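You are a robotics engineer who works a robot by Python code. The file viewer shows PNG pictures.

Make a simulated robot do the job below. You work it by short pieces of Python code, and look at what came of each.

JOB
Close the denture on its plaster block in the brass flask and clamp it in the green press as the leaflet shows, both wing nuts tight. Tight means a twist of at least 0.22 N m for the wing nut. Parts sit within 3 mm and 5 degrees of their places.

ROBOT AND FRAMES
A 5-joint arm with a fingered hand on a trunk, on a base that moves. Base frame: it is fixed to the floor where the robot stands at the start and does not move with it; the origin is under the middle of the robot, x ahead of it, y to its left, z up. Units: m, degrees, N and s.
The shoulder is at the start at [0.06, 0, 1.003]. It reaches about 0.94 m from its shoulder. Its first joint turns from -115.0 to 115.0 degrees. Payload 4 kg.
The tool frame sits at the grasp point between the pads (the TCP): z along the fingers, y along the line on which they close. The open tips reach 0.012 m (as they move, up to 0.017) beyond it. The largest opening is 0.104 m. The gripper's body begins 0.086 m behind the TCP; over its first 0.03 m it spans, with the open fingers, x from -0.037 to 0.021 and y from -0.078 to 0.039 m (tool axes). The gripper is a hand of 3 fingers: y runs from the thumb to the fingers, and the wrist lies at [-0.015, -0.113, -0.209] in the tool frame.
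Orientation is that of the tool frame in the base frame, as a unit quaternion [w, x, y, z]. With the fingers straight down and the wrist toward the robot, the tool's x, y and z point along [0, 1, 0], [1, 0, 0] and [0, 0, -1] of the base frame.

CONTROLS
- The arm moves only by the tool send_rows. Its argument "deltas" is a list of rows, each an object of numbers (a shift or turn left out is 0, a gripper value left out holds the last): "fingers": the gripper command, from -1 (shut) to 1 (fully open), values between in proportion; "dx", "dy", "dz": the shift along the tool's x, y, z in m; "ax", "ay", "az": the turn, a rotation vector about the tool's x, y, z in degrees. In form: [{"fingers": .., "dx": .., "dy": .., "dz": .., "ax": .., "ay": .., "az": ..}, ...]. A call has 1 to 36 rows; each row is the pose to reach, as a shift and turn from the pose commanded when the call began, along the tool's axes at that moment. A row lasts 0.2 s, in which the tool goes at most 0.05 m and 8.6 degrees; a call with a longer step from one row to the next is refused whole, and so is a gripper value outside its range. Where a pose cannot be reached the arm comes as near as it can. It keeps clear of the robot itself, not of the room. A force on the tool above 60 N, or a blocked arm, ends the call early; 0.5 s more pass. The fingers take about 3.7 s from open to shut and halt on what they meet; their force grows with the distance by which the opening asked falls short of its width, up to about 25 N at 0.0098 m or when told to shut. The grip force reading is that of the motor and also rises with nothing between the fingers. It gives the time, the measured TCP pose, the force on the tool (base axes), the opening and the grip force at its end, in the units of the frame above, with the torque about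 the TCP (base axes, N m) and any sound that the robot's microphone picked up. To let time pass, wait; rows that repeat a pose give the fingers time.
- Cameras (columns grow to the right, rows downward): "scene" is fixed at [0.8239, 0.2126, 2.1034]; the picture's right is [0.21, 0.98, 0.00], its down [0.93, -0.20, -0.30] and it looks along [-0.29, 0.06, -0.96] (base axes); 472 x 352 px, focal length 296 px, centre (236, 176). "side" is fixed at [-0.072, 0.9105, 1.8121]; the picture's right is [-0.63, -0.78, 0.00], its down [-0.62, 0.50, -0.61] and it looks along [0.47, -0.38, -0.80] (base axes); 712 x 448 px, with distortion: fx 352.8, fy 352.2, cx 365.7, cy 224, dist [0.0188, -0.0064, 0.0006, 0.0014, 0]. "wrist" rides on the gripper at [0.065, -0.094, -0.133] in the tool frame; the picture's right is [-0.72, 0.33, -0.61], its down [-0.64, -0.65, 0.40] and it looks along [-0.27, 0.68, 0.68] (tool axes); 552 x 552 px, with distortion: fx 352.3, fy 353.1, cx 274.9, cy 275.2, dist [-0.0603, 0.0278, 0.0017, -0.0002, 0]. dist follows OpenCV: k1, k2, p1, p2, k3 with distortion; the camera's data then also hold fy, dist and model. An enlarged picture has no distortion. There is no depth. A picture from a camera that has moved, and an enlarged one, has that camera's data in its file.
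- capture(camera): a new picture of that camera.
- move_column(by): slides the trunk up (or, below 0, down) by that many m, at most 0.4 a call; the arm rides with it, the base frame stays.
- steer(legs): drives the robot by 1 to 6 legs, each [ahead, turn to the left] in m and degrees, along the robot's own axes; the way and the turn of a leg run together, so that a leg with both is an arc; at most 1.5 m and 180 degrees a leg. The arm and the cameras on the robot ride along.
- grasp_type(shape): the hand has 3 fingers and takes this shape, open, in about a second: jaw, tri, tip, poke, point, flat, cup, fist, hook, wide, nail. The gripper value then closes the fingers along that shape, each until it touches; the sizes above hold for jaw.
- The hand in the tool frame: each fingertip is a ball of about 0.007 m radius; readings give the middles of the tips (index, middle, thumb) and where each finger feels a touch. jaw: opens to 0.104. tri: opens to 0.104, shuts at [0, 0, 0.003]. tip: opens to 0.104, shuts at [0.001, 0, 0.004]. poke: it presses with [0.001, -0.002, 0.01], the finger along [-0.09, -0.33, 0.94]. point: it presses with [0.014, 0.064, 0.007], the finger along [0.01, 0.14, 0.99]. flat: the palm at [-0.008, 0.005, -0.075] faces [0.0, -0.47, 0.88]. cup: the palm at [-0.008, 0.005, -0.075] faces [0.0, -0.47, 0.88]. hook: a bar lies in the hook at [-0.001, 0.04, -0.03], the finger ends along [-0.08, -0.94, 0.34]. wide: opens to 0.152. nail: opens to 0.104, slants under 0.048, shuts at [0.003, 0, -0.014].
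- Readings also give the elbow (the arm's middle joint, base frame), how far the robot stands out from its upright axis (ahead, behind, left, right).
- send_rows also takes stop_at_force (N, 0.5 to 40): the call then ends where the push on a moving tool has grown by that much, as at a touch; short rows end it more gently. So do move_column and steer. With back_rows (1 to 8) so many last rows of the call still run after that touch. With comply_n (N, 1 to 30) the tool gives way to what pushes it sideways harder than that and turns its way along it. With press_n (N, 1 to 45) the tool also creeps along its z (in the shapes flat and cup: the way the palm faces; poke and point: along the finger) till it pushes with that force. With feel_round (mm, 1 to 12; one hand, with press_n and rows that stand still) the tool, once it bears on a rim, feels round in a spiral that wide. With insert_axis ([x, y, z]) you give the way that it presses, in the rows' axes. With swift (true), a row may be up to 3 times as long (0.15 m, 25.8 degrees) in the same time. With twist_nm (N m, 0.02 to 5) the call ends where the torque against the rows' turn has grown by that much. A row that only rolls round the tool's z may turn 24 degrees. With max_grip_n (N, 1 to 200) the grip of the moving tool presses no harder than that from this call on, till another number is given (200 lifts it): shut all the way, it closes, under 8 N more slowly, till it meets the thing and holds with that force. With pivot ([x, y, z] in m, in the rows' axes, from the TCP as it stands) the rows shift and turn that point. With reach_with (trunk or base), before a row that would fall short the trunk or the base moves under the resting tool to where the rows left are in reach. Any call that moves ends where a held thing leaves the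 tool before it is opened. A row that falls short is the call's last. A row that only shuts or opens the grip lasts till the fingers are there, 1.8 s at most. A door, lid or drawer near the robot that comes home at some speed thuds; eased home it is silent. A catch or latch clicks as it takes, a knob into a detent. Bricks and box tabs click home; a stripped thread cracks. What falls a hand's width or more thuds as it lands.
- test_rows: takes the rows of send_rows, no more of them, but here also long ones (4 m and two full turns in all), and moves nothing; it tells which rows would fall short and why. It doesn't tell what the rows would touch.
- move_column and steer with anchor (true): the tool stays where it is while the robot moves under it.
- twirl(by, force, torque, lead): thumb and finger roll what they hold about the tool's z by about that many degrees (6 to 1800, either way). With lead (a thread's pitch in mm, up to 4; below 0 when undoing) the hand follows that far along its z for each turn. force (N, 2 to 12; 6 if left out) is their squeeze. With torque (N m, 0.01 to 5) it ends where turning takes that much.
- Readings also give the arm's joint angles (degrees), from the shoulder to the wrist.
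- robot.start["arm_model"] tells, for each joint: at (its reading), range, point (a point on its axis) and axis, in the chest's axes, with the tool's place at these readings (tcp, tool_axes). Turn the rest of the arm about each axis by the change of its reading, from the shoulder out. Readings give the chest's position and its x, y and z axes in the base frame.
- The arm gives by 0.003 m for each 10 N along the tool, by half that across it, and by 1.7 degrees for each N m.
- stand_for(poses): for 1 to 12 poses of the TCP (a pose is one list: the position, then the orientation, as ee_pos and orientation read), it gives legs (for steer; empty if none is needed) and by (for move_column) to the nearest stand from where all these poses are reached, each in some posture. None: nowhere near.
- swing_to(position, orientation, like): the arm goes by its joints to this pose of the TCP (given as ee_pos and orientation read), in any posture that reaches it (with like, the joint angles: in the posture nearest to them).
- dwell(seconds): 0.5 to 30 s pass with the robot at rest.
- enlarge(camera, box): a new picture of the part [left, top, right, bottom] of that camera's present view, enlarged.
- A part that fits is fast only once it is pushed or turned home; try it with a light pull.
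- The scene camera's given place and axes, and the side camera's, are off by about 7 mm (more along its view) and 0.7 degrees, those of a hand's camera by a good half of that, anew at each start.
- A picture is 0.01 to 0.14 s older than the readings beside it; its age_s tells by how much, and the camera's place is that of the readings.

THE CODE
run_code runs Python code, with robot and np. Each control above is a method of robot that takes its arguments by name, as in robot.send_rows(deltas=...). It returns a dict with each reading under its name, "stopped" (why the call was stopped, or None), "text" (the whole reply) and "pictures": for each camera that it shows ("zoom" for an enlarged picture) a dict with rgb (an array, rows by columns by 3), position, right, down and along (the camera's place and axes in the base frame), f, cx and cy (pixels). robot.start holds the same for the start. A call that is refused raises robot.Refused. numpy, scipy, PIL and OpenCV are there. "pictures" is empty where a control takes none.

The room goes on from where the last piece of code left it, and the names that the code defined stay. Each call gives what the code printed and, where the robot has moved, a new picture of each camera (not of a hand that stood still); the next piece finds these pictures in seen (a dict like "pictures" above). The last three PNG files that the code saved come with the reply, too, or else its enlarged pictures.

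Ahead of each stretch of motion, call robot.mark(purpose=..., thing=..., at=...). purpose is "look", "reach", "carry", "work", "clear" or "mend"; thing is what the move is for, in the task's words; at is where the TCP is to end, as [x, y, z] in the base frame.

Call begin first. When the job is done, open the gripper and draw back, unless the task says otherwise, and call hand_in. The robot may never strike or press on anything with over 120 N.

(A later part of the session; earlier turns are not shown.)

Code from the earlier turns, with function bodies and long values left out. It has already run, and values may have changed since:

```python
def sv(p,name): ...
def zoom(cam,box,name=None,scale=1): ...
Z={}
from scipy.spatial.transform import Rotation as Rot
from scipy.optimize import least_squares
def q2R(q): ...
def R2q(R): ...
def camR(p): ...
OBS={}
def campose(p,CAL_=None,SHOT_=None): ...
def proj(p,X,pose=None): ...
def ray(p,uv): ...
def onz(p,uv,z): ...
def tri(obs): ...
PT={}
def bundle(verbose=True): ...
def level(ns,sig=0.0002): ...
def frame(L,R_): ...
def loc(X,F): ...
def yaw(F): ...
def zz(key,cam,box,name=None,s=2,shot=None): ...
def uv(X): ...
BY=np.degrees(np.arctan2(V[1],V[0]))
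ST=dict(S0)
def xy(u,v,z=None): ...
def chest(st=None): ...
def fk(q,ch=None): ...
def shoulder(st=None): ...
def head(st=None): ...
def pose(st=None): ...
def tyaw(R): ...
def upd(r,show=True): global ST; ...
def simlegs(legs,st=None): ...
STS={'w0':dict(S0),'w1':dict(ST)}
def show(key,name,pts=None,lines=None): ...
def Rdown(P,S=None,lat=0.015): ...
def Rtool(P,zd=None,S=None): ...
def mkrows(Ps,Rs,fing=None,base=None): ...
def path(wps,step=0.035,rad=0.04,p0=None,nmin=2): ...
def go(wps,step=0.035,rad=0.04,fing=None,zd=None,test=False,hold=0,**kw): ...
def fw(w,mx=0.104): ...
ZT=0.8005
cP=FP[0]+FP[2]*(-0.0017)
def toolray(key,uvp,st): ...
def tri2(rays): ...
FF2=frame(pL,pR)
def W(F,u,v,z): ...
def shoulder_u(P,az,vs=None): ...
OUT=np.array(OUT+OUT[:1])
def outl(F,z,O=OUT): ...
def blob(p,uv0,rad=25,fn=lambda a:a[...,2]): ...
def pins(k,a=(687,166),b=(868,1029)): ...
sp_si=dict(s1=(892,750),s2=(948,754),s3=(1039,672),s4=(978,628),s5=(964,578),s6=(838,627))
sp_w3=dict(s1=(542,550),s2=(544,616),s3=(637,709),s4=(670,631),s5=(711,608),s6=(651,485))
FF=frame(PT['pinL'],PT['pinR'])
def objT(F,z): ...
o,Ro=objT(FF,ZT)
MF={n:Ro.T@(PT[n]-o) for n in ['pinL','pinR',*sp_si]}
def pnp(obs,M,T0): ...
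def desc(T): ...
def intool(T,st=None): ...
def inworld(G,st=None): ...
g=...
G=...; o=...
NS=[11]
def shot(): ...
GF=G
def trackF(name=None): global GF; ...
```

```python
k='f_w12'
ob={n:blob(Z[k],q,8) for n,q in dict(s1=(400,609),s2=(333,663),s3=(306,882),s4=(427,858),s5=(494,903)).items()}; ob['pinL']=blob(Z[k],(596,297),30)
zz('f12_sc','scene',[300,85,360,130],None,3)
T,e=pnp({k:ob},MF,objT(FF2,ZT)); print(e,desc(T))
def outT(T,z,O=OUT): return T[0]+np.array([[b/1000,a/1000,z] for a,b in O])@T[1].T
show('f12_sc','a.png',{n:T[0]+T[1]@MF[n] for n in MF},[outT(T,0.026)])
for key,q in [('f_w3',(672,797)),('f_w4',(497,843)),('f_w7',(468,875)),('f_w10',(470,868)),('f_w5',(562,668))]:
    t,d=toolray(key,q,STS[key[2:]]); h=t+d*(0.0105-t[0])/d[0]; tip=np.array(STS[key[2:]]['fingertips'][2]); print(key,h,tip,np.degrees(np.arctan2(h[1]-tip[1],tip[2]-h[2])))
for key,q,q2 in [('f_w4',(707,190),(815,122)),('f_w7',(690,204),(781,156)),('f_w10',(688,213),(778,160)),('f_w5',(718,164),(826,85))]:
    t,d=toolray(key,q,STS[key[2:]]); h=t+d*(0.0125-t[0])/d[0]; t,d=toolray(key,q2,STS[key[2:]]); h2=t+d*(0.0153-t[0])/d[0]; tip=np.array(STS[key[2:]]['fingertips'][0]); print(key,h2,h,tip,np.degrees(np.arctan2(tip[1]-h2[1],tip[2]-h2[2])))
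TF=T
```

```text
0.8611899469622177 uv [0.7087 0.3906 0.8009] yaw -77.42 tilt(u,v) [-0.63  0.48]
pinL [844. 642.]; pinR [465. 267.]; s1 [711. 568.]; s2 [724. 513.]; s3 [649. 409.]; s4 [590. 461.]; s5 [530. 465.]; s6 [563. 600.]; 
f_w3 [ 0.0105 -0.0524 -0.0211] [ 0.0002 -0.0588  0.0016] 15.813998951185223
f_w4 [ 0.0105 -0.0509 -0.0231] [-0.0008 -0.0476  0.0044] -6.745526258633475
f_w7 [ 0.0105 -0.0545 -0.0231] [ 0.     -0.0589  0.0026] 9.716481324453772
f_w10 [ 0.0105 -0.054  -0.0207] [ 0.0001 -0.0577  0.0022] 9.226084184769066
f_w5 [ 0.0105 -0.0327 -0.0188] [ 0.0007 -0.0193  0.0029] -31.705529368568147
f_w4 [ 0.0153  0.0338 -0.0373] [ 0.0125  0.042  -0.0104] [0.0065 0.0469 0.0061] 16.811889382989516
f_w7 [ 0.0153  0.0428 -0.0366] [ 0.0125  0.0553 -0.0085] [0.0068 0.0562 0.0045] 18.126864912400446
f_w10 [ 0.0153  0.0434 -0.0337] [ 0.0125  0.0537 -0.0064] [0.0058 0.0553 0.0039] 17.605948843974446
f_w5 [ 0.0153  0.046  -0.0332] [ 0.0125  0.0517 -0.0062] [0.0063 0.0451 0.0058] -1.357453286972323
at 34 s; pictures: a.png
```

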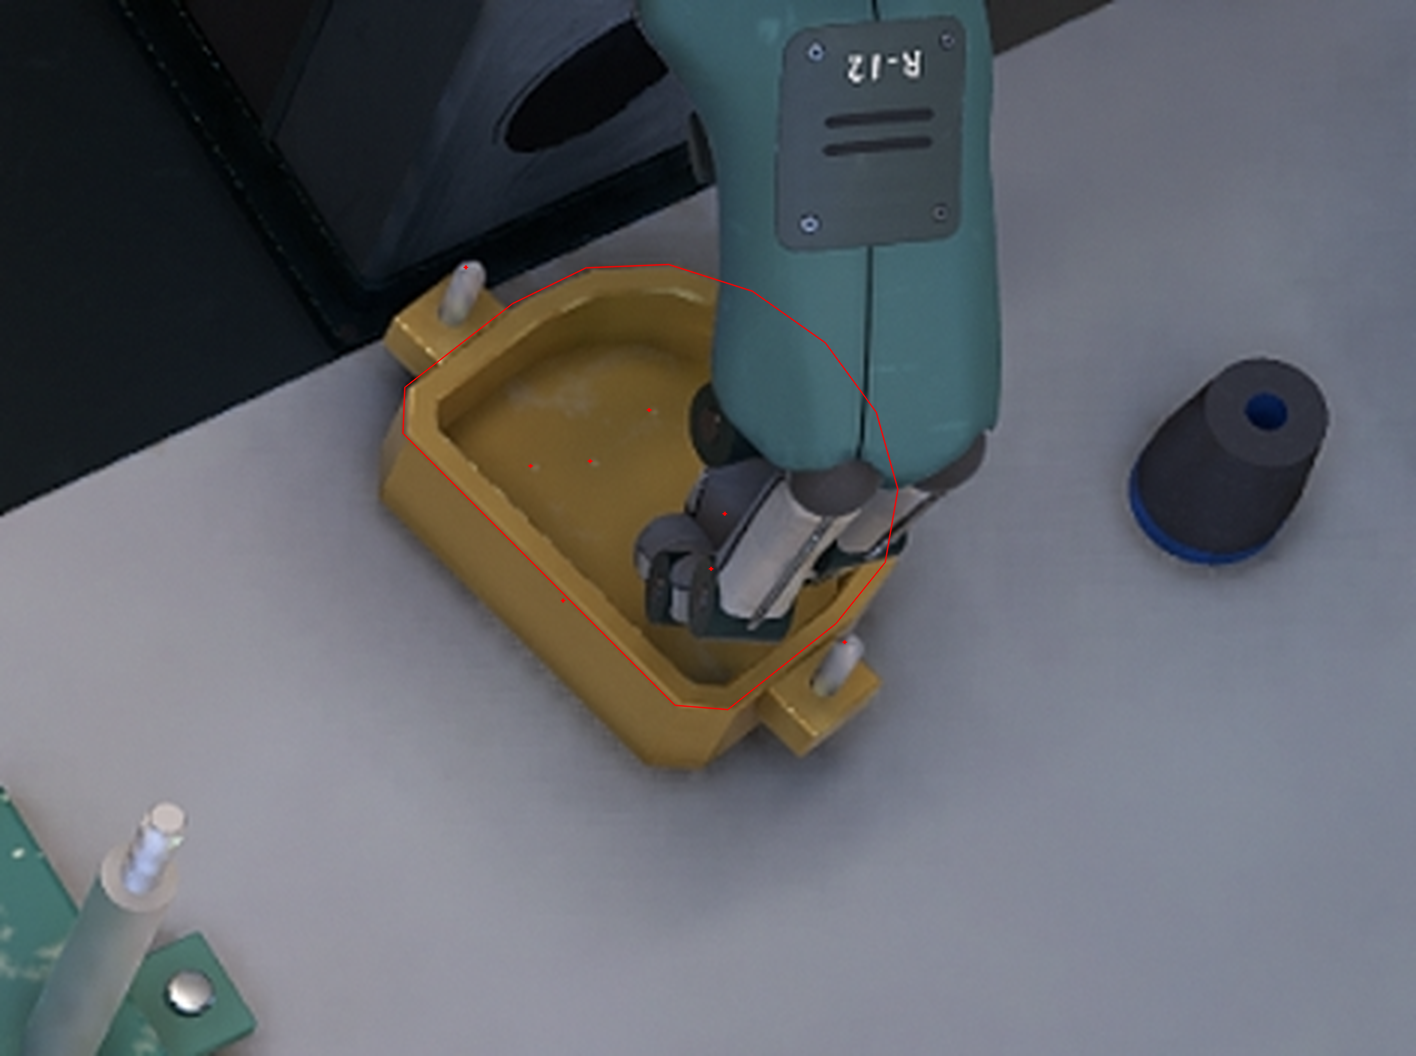

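```python
pR=onz(Z['f12_sc'],(472,270),0.8441); pL=onz(Z['f12_sc'],(849,642),0.8441); print(uv(pR),uv(TF[0]+TF[1]@MF['pinR']))
pR=(pR+TF[0]+TF[1]@MF['pinR'])/2
def tcp_for(P,off,zd=None):
    X=np.array(P,float)
    for _ in range(3): X=np.array(P)-Rtool(X,zd)@np.array(off)
    return X
g=tcp_for([*pR[:2],0.840],[-0.0015,0,0])
robot.mark(purpose='mend',thing='lower half of the brass flask',at=g.tolist())
p,_=pose()
r=go([[*(p[:2]*0.8+g[:2]*0.2),0.866],[*g[:2],0.866],g],step=0.02,rad=0.012,fing=fw(0.022,0.152))
r=upd(robot.send_rows(deltas=[dict(fingers=-1)],max_grip_n=7))
zz('t','wrist',[100,200,410,510],'a.png',2)
zz('t','scene',[290,80,360,132],'b.png',2)
```

```text
[0.6976 0.3379 0.8441] [0.6962 0.3373 0.8451]
t 36.0 stopped None | tcp uv [0.6987 0.3382 0.8408] yaw -27.79 zdir [-0.0026 -0.001  -1.    ] | F [-0.5 -0.   1.1] T [-0.002 -0.032  0.03 ] | w 0.0214 g 0.1
   q [-62.6, 8.3, 0.0, 140.4, 0.0, -5.8, -0.1] shoulder [ 0.8793 -0.0373  1.0026] head -90.33 tips [[0.0058, 0.018, 0.0041], [-0.0104, 0.0185, 0.0037], [0.0007, -0.0193, 0.0035]] {"joints allow a turn about the tool's z of": [0.0, 0.0]}
t 37.3 stopped None | tcp uv [0.6992 0.3378 0.8409] yaw -27.79 zdir [-0.0008 -0.0018 -1.    ] | F [ 0.7 -0.8  0.3] T [-0.015  0.017  0.02 ] | w 0.0001 g 4.8
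   q [-62.6, 8.3, 0.0, 140.5, 0.0, -5.8, -0.1] shoulder [ 0.8795 -0.0375  1.0026] head -90.33 tips [[0.0061, 0.0012, 0.0041], [-0.0105, 0.0057, 0.0029], [-0.0004, -0.0064, 0.0032]] {'mean force': [-0.46, 0.07, 0.22], 'touch': [[-0.0003, 0.0017, 0.0039], [-0.0056, 0.0035, 0.0025], [-0.0022, -0.0014, 0.0026]], "joints allow a turn about the tool's z of": [0.0, 0.0]}
at 37 s; pictures: scene, wrist, side, a.png, b.png
```

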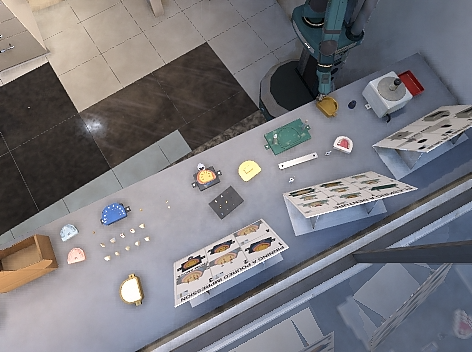

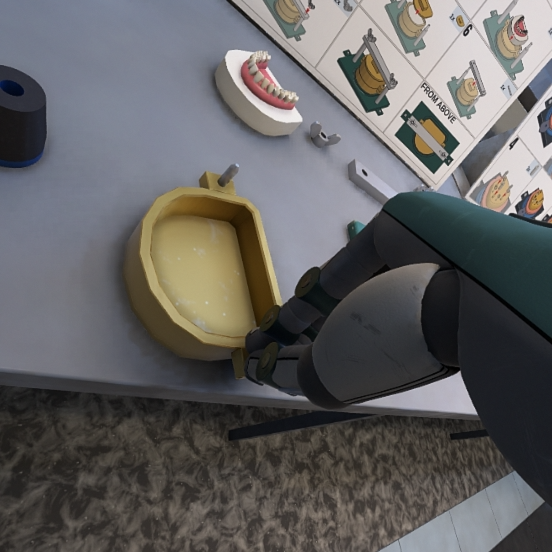

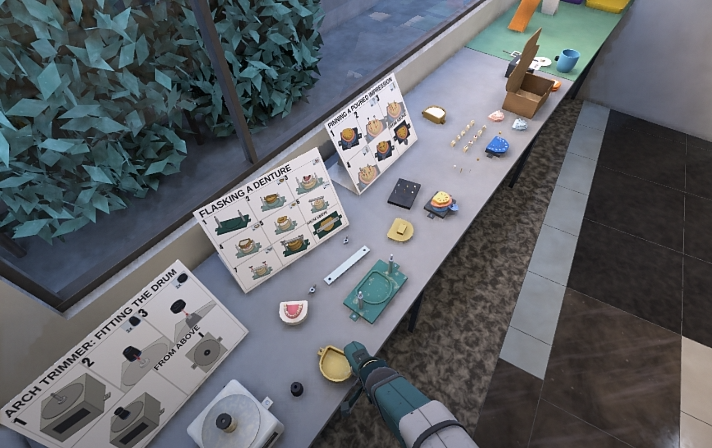

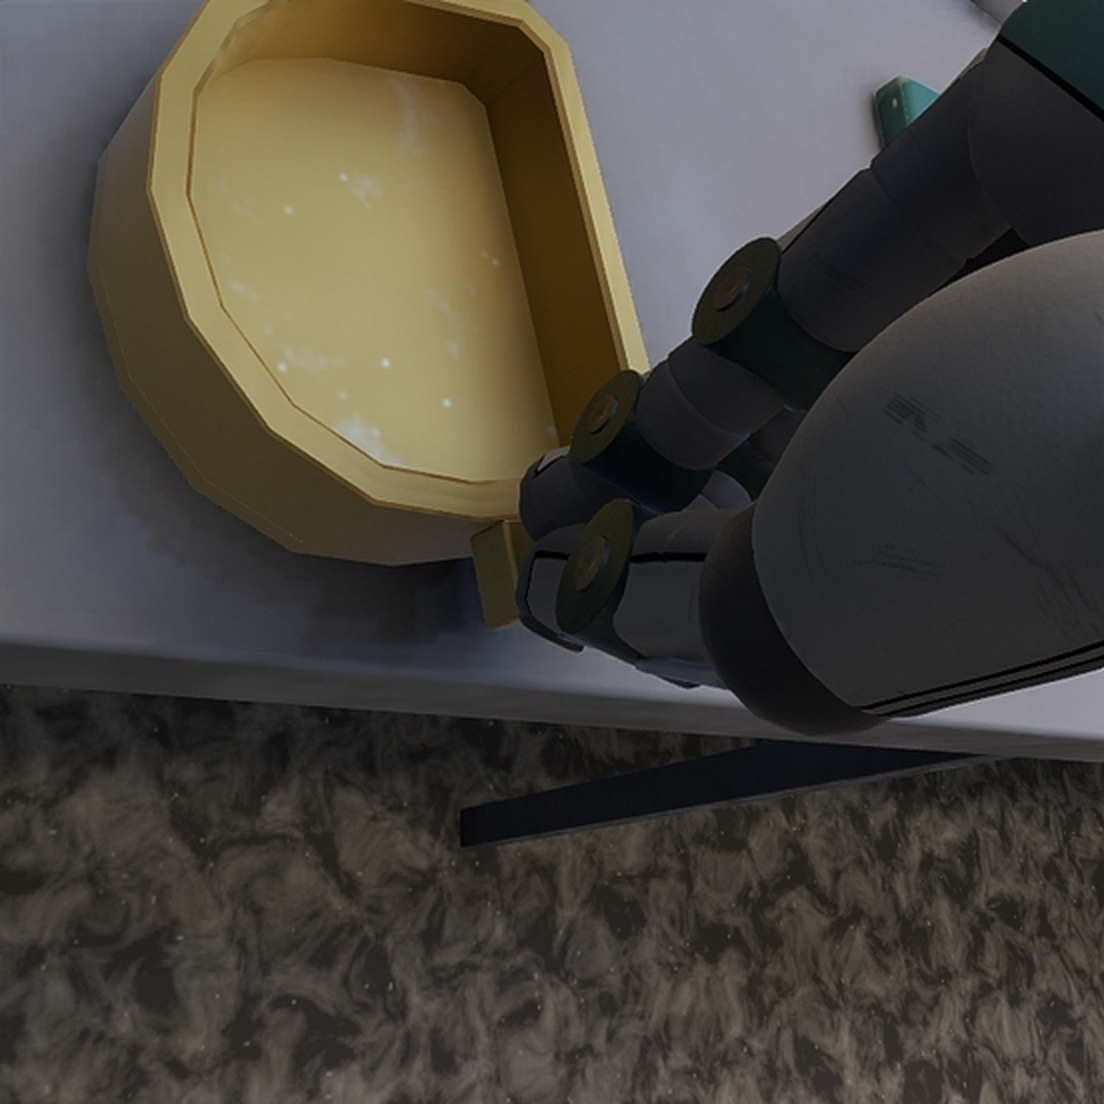

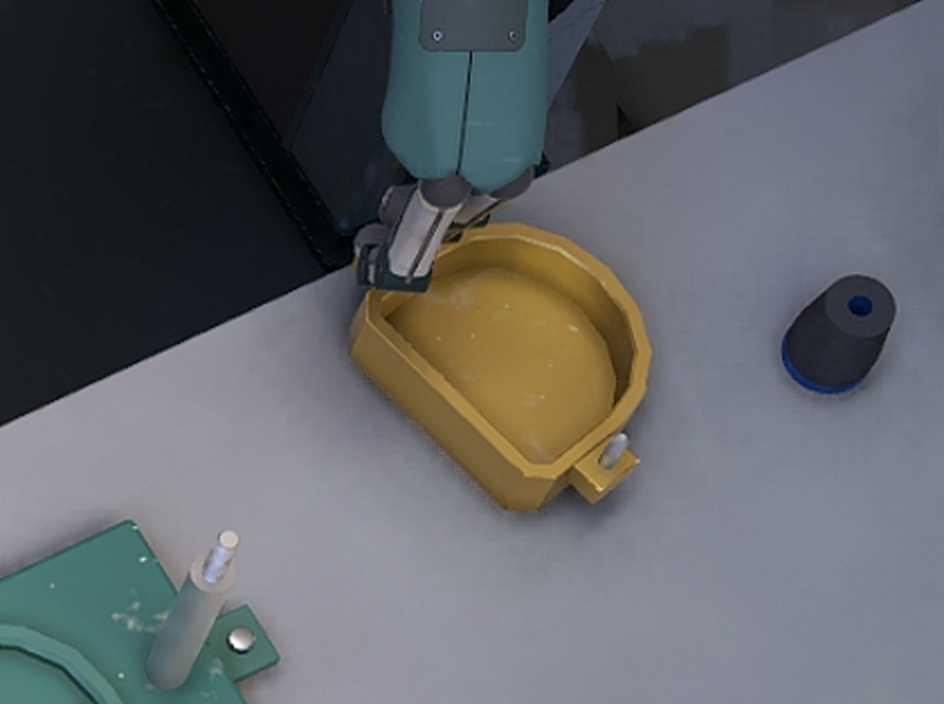

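```python
def arcpush(pin,com,deg,c=0.042,n=12):
    r_=(pin-com)[:2]; L=np.linalg.norm(r_); icr=com[:2]-r_/L*c*c/L
    w=np.minimum(1,np.minimum(np.arange(1,n+1),np.arange(n,0,-1))/2.5); t=np.cumsum(w)/w.sum()*np.radians(deg)
    a=pin[:2]-icr
    return [np.array([icr[0]+a[0]*np.cos(x)-a[1]*np.sin(x),icr[1]+a[0]*np.sin(x)+a[1]*np.cos(x),pin[2]]) for x in t]
com=TF[0]+TF[1]@np.array([-0.0105,0,0])
p,_=pose(); Ps=arcpush(p,com,52); print(uv(Ps[-1]))
r=upd(robot.send_rows(deltas=mkrows(Ps,[Rdown(P) for P in Ps])))
s=shot(); zz('t','wrist',[60,140,370,450],'a.png',2,s)
zz('t2','scene',[290,85,350,130],'b.png',3)
```

```text
[0.6476 0.3938 0.8409]
t 40.2 stopped None | tcp uv [0.6472 0.3938 0.8412] yaw -30.08 zdir [ 0.0008  0.0018 -1.    ] | F [ 1.2 -1.5 -0.2] T [0.039 0.01  0.   ] | w 0.0001 g 3.7
   q [-60.2, 17.5, 0.0, 126.7, 0.0, -1.2, -0.1] shoulder [ 0.8793 -0.0374  1.0026] head -90.33 tips [[0.0061, 0.0022, 0.0032], [-0.0115, 0.005, 0.0027], [-0.0008, -0.003, 0.0025]] {'touch': [None, [-0.0054, 0.006, 0.0023], None], "joints allow a turn about the tool's z of": [0.0, 0.0]}
at 40 s; pictures: scene, wrist, side, a.png, b.png
```

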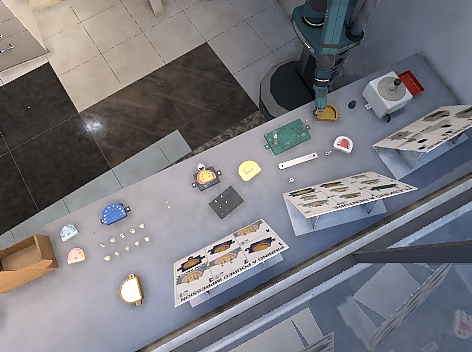

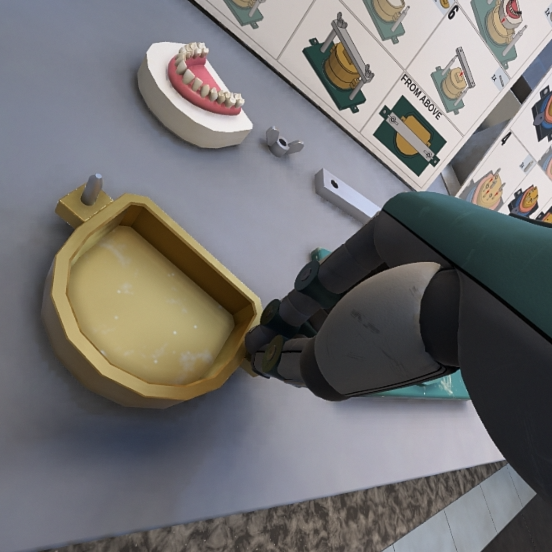

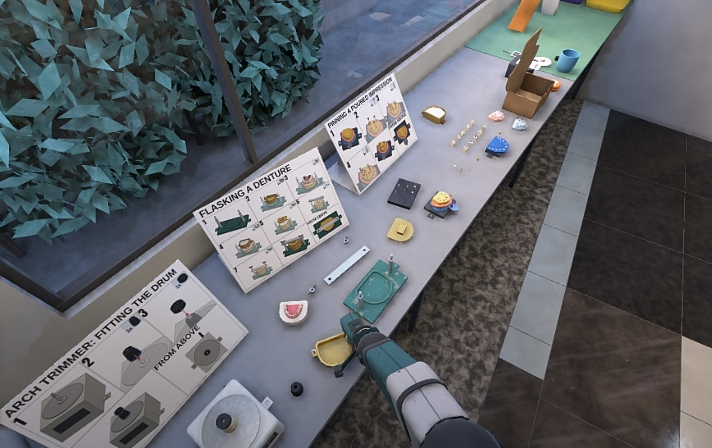

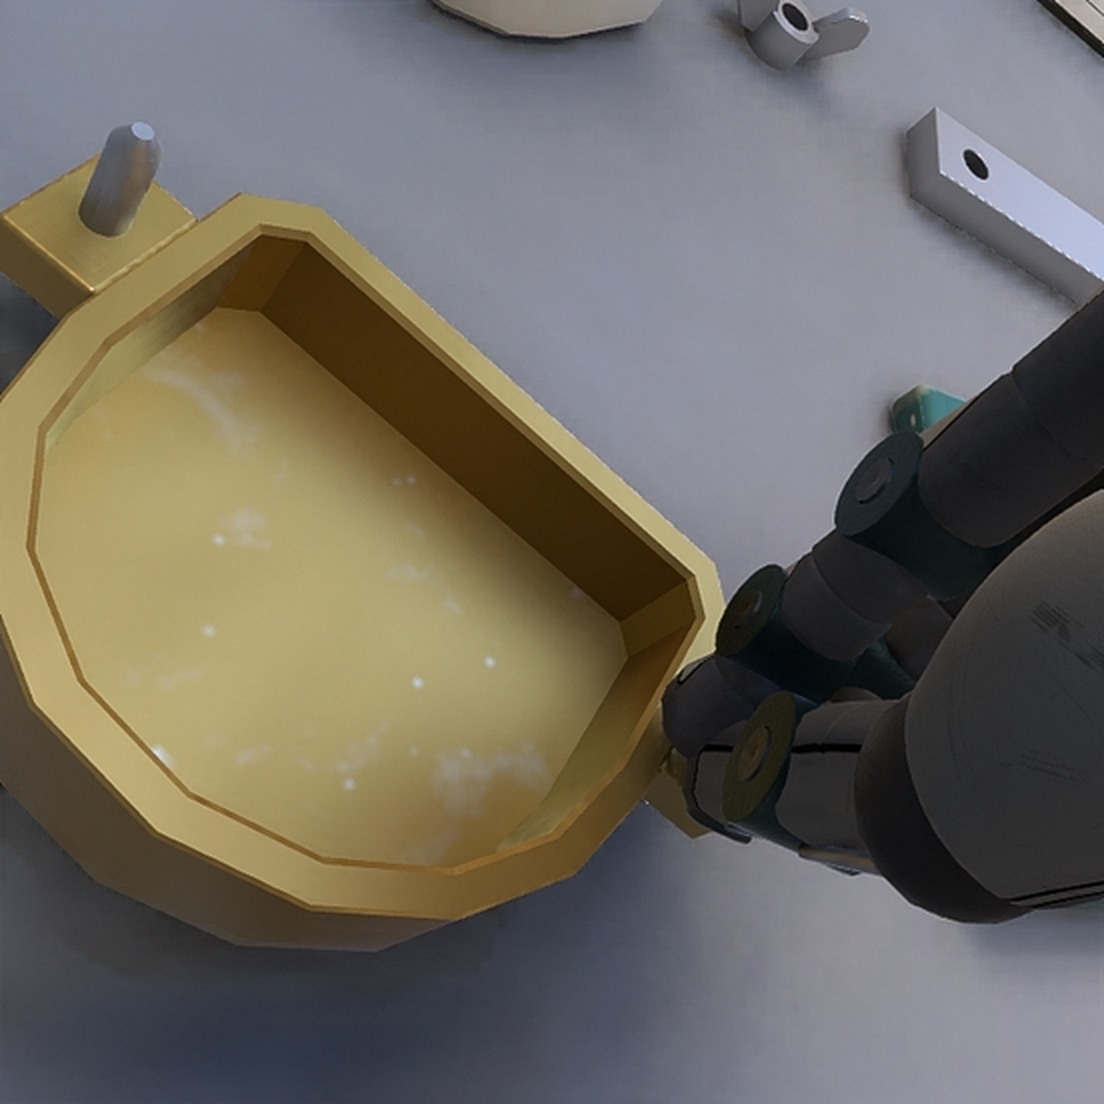

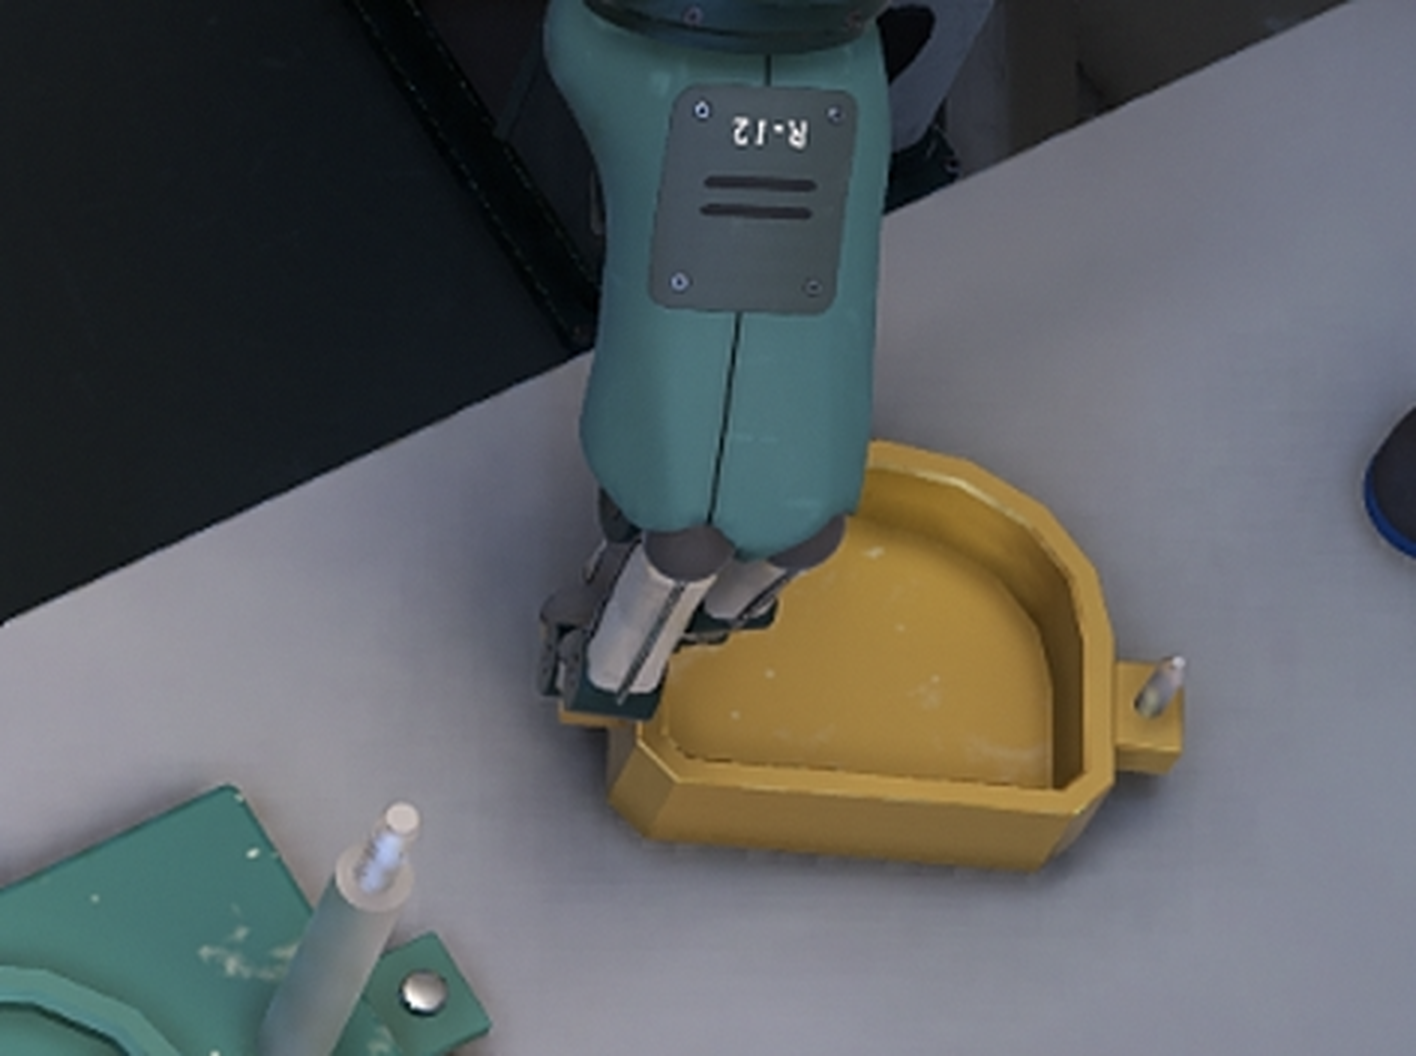

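```python
k='t'
ob={n:blob(Z[k],q,8) for n,q in dict(s1=(219,540),s2=(209,631),s3=(348,785),s4=(418,683),s5=(489,662),s6=(411,480)).items()}; ob['pinL']=(142.5,132.5)
ob2=dict(pinL=(1178,663),s4=(769,674),s5=(735,715),s1=(936,679))
T,e=pnp({k:ob,'t2':ob2},MF,TF); print(e,desc(T)); TF=T
g=TF[0]+TF[1]@np.array([-0.0152,0.0028,0]); print(uv(g),tyaw(Rdown(g)))
```

```text
2.4587637247606744 uv [0.6873 0.4277 0.8008] yaw -32.07 tilt(u,v) [0.01 0.13]
[0.6978 0.4163 0.8009] -23.566084052920168
at 40 s; pictures: none, as the robot has not moved
```

```python
g=TF[0]+TF[1]@np.array([-0.0150,0.0015,0]); g[2]=0.8187
robot.mark(purpose='mend',thing='lower half of the brass flask',at=g.tolist())
p,_=pose()
r=go([[*p[:2],0.853],[*g[:2],0.856],[*g[:2],0.845]],step=0.005,rad=0.012,fing=fw(0.104,0.152))
s=shot(); zz('t','wrist',[100,200,410,510],None,2,s); show('t','a.png',{n:TF[0]+TF[1]@MF[n] for n in MF},[outT(TF,0.026)])
```

```text
t 43.8 stopped None | tcp uv [0.6967 0.4166 0.8452] yaw -23.80 zdir [-0.      0.0045 -1.    ] | F [-0.7 -0.2 -0.2] T [ 0.01   0.002 -0.02 ] | w 0.1044 g 0.1
   q [-66.6, 16.6, 0.0, 127.0, 0.0, -0.7, 0.1] shoulder [ 0.8793 -0.0374  1.0026] head -90.33 tips [[0.0059, 0.0578, 0.0036], [-0.011, 0.0586, 0.0045], [0.0002, -0.0594, 0.002]] {"joints allow a turn about the tool's z of": [0.0, 0.0]}
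pinL [387. 198.]; pinR [889. 722.]; s1 [385. 525.]; s2 [377. 610.]; s3 [485. 758.]; s4 [538. 661.]; s5 [595. 642.]; s6 [531. 468.];
at 44 s; pictures: scene, wrist, side, a.png
```

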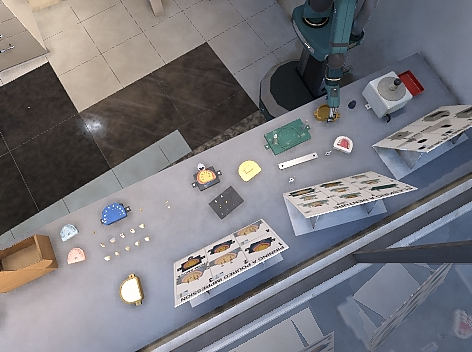

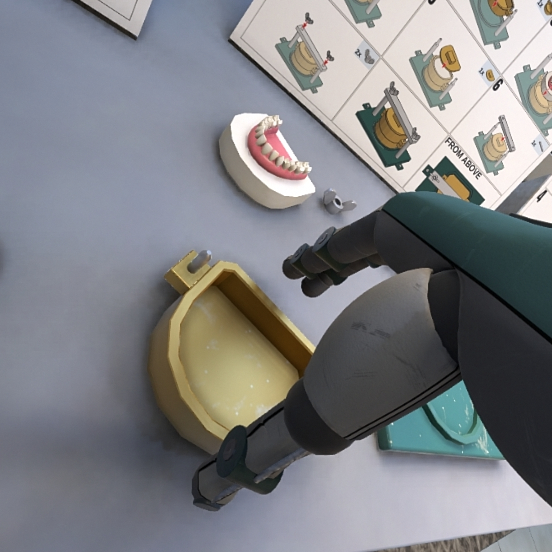

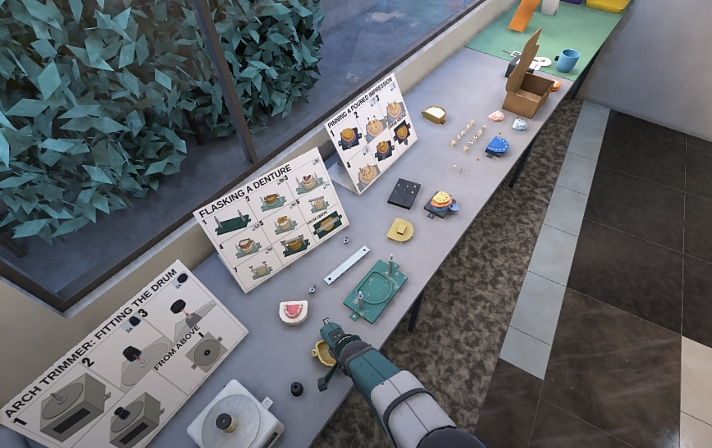

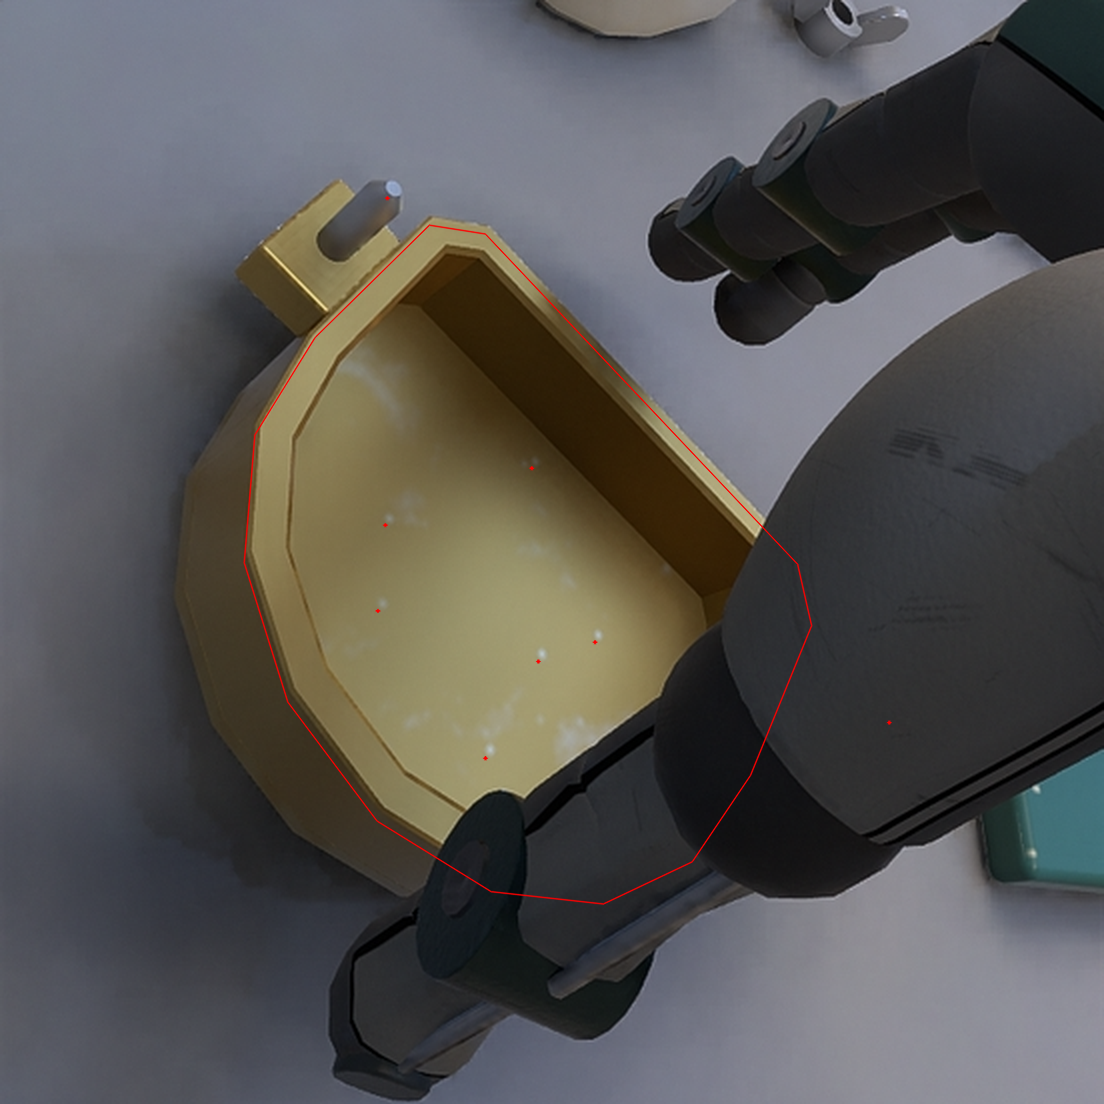

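```python
def trackF(name=None,names=('s1','s2','s3','s4')):
    global GF
    s=shot(); k='f_'+s; zz(k,'wrist',[100,200,410,510],None,2,s); T=inworld(GF); ob={}
    q=proj(Z[k],T[0]+T[1]@MF['pinL'])[0]; ob['pinL']=blob(Z[k],q,40); d=ob['pinL']-q
    for n in names: ob[n]=blob(Z[k],proj(Z[k],T[0]+T[1]@MF[n])[0]+0.7*d,14)
    T,e=pnp({k:ob},MF,T); G=intool(T)
    if e<3: GF=G
    print(k,'%.2f'%e,desc(T),ob['pinL'].round(1),ob['s4'].round(1)); print('   rim back / front (tool)',(G[0]+G[1]@np.array([.0256,0,.026]))*1000,(G[0]+G[1]@np.array([-.0559,0,.026]))*1000)
    if name: show(k,name,{n:T[0]+T[1]@MF[n] for n in MF},[outT(T,0.026)])
    return T
g[2]=0.818
r=go([g],step=0.012,fing=fw(0.098,0.152))
r=upd(robot.send_rows(deltas=[dict(fingers=-1)],max_grip_n=21))
GF=intool(TF); T=trackF('a.png')
r=upd(robot.send_rows(deltas=[dict(dz=-d) for d in [0.001,0.003,0.006,0.009,0.011,0.012]]))
T=trackF('b.png')
zz('t2','scene',[295,85,355,130],'c.png',3)
```

```text
t 45.1 stopped None | tcp uv [0.6973 0.4142 0.8169] yaw -23.80 zdir [-0.0009 -0.0018 -1.    ] | F [-0.2  0.4 -1.1] T [-0.019 -0.005  0.01 ] | w 0.0964 g 0.1
   q [-66.5, 20.5, 0.0, 127.3, 0.0, -4.5, -0.2] shoulder [ 0.8793 -0.0374  1.0026] head -90.33 tips [[0.0052, 0.0557, 0.0038], [-0.0107, 0.056, 0.0046], [0.0002, -0.0568, 0.0023]] {"joints allow a turn about the tool's z of": [0.0, 0.0]}
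t 46.7 stopped None | tcp uv [0.6968 0.4143 0.8167] yaw -23.80 zdir [-0.0009 -0.0018 -1.    ] | F [-0.9  1.1  0. ] T [-0.017 -0.015  0.01 ] | w 0.0772 g 21.1
   q [-66.5, 20.6, 0.0, 127.2, 0.0, -4.5, -0.1] shoulder [ 0.8792 -0.0374  1.0026] head -90.33 tips [[0.0062, 0.0472, 0.0035], [-0.0111, 0.0444, 0.0039], [0.0004, -0.0452, 0.0031]] {'mean force': [0.94, -0.38, 0.03], 'touch': [[0.0071, 0.0426, 0.0039], [-0.0104, 0.0405, 0.0041], [0.0006, -0.0394, 0.0039]], "joints allow a turn about the tool's z of": [0.0, 0.0]}
f_w15 0.97 uv [0.6876 0.4284 0.801 ] yaw -31.74 tilt(u,v) [-0.33  1.62] [491.9  78.5] [643.4 613.3]
   rim back / front (tool) [-6.0825 42.6565 -9.6322] [  5.1739 -38.0347 -11.7484]
pinL [492.  79.]; pinR [1042.  672.]; s1 [476. 460.]; s2 [473. 552.]; s3 [594. 717.]; s4 [643. 613.]; s5 [700. 594.]; s6 [625. 405.]; 
t 48.2 stopped None | tcp uv [0.6964 0.4146 0.8294] yaw -23.71 zdir [ 0.001  -0.0071 -1.    ] | F [ 0.4  0.5 -6.6] T [ 0.027  0.017 -0.02 ] | w 0.0769 g 20.7
   q [-66.5, 18.9, 0.0, 127.1, 0.0, -2.7, -0.1] shoulder [ 0.8791 -0.0371  1.0026] head -90.33 tips [[0.0057, 0.0465, 0.0044], [-0.0111, 0.0444, 0.0039], [0.0004, -0.0452, 0.0031]] {'touch': [[0.0078, 0.0413, 0.004], [-0.0102, 0.0396, 0.0042], [0.0002, -0.0397, 0.0029]], "joints allow a turn about the tool's z of": [0.0, 0.0]}
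f_w16 0.48 uv [0.6885 0.4261 0.813 ] yaw -31.40 tilt(u,v) [-1.09  0.6 ] [498.   83.9] [640.7 614.2]
   rim back / front (tool) [-6.3693 39.4432 -9.3475] [  4.5279 -41.3188 -10.3465]
pinL [497.  84.]; pinR [1035.  678.]; s1 [476. 461.]; s2 [472. 554.]; s3 [590. 718.]; s4 [640. 614.]; s5 [696. 594.]; s6 [623. 406.];
at 48 s; pictures: scene, wrist, side, a.png, b.png, c.png
```

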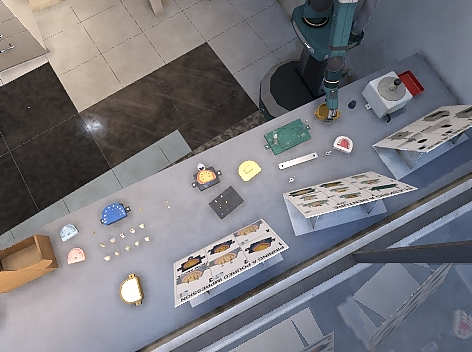

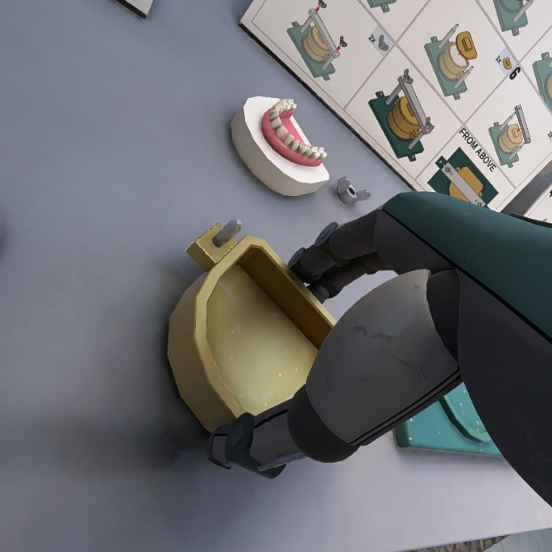

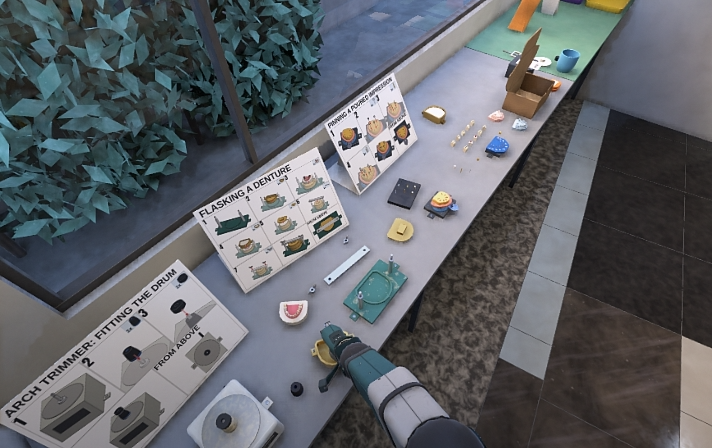

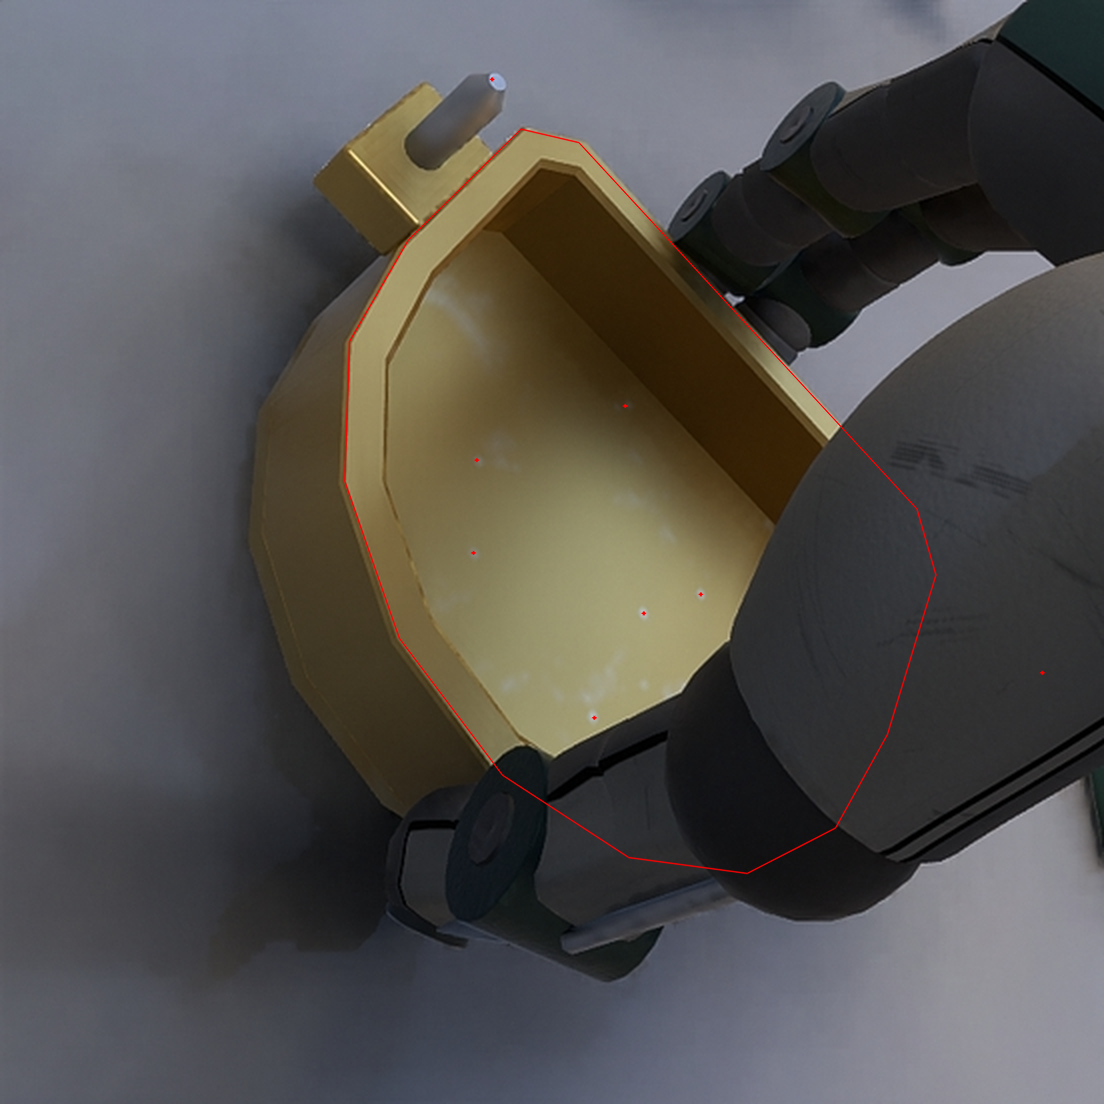

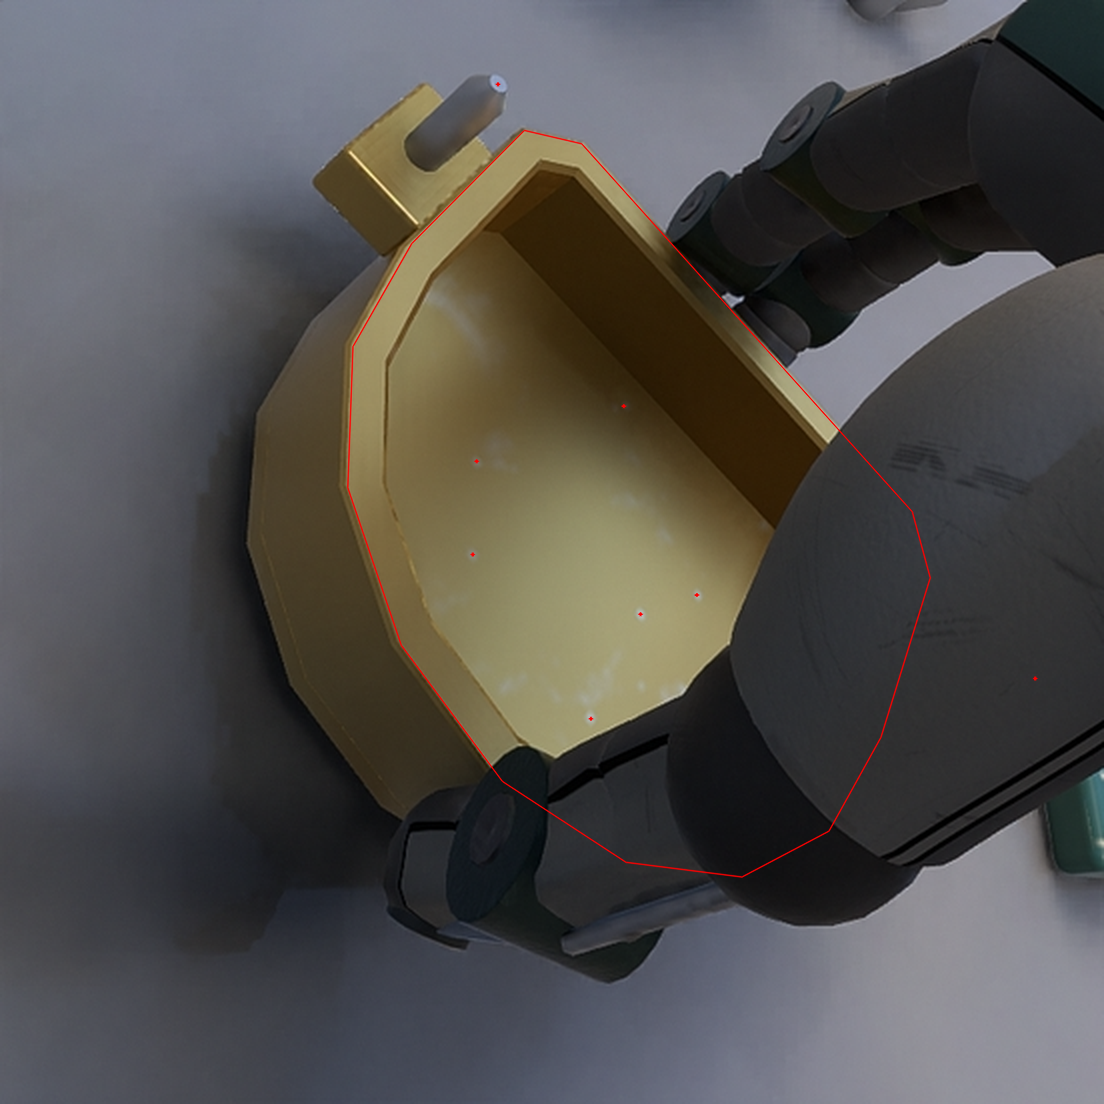

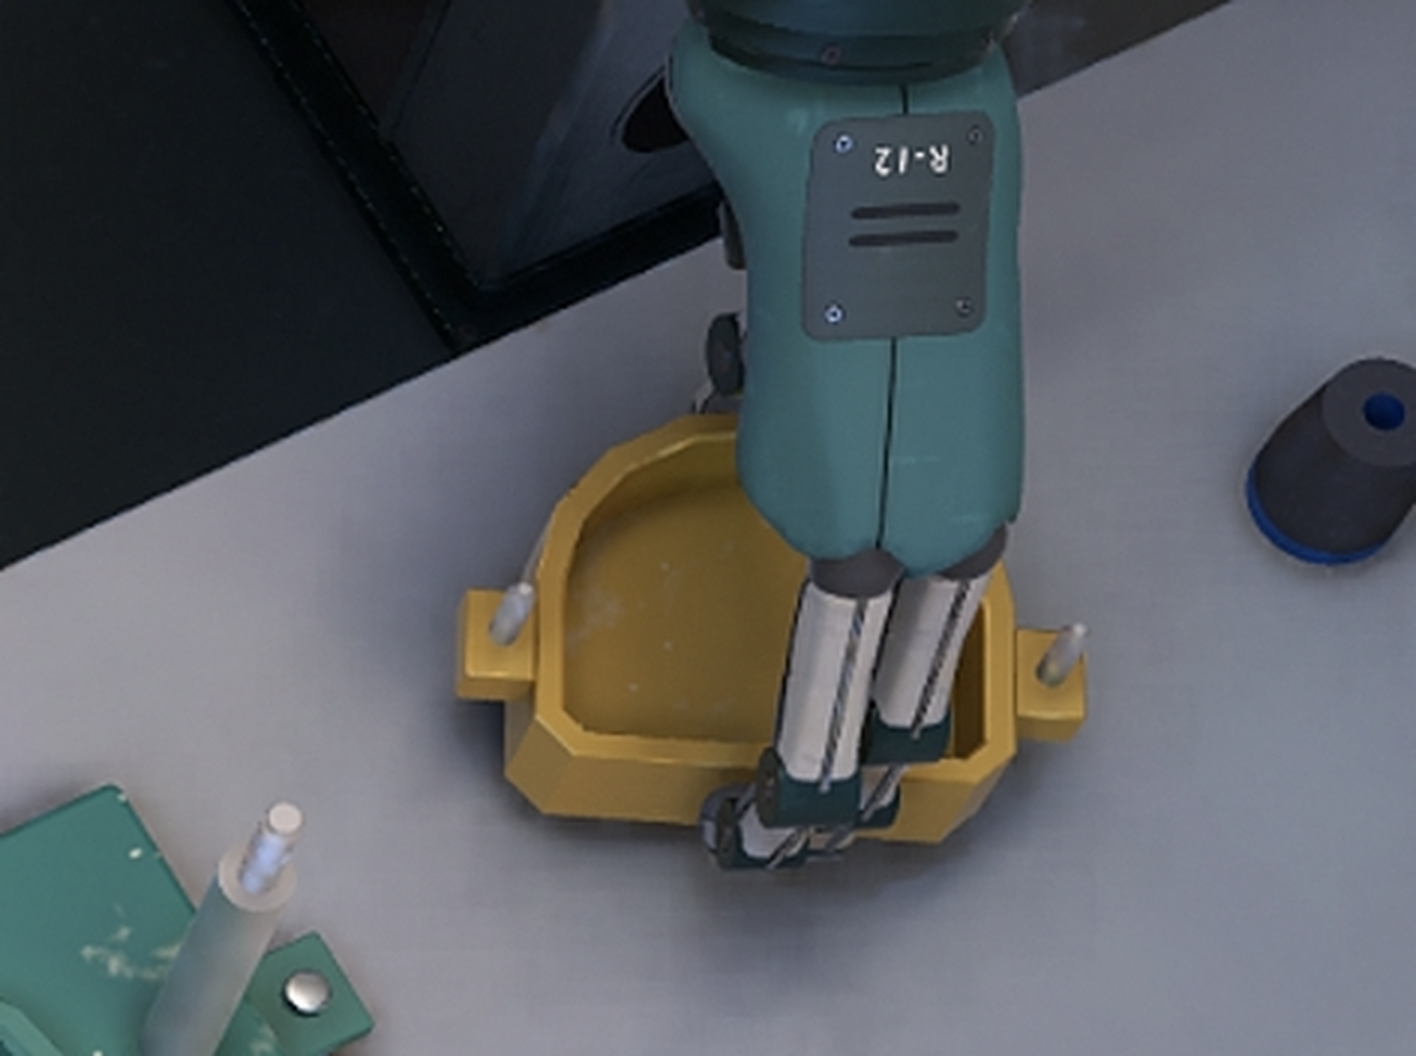

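```python
robot.mark(purpose='carry',thing='lower half of the brass flask',at=[*cP,0.829])
r=go([xy(0.697,0.42,0.868),xy(0.705,0.526,0.869)],step=0.014,rad=0.035)
T=trackF()
```

```text
t 51.5 stopped None | tcp uv [0.7064 0.525  0.8693] yaw -18.60 zdir [ 0.0002  0.0045 -1.    ] | F [ 0.3 -0.2 -6. ] T [0.002 0.032 0.03 ] | w 0.0769 g 20.8
   q [-71.7, 26.8, 0.0, 105.5, 0.0, 10.4, 0.1] shoulder [ 0.8792 -0.037   1.0026] head -90.33 tips [[0.0057, 0.0465, 0.0044], [-0.0111, 0.0444, 0.0039], [0.0004, -0.0452, 0.0031]] {'touch': [[0.0058, 0.0415, 0.0043], [-0.0106, 0.0405, 0.004], [0.0005, -0.0393, 0.0031]], "joints allow a turn about the tool's z of": [0.0, 0.0]}
f_w17 0.37 uv [0.6981 0.5399 0.8526] yaw -26.13 tilt(u,v) [-1.06 -0.36] [499.2  86.2] [641.  614.3]
   rim back / front (tool) [-6.9927 42.1268 -9.1106] [  3.6858 -38.6689  -9.6386]
at 52 s; pictures: scene, wrist, side, 104_zoom.png
```

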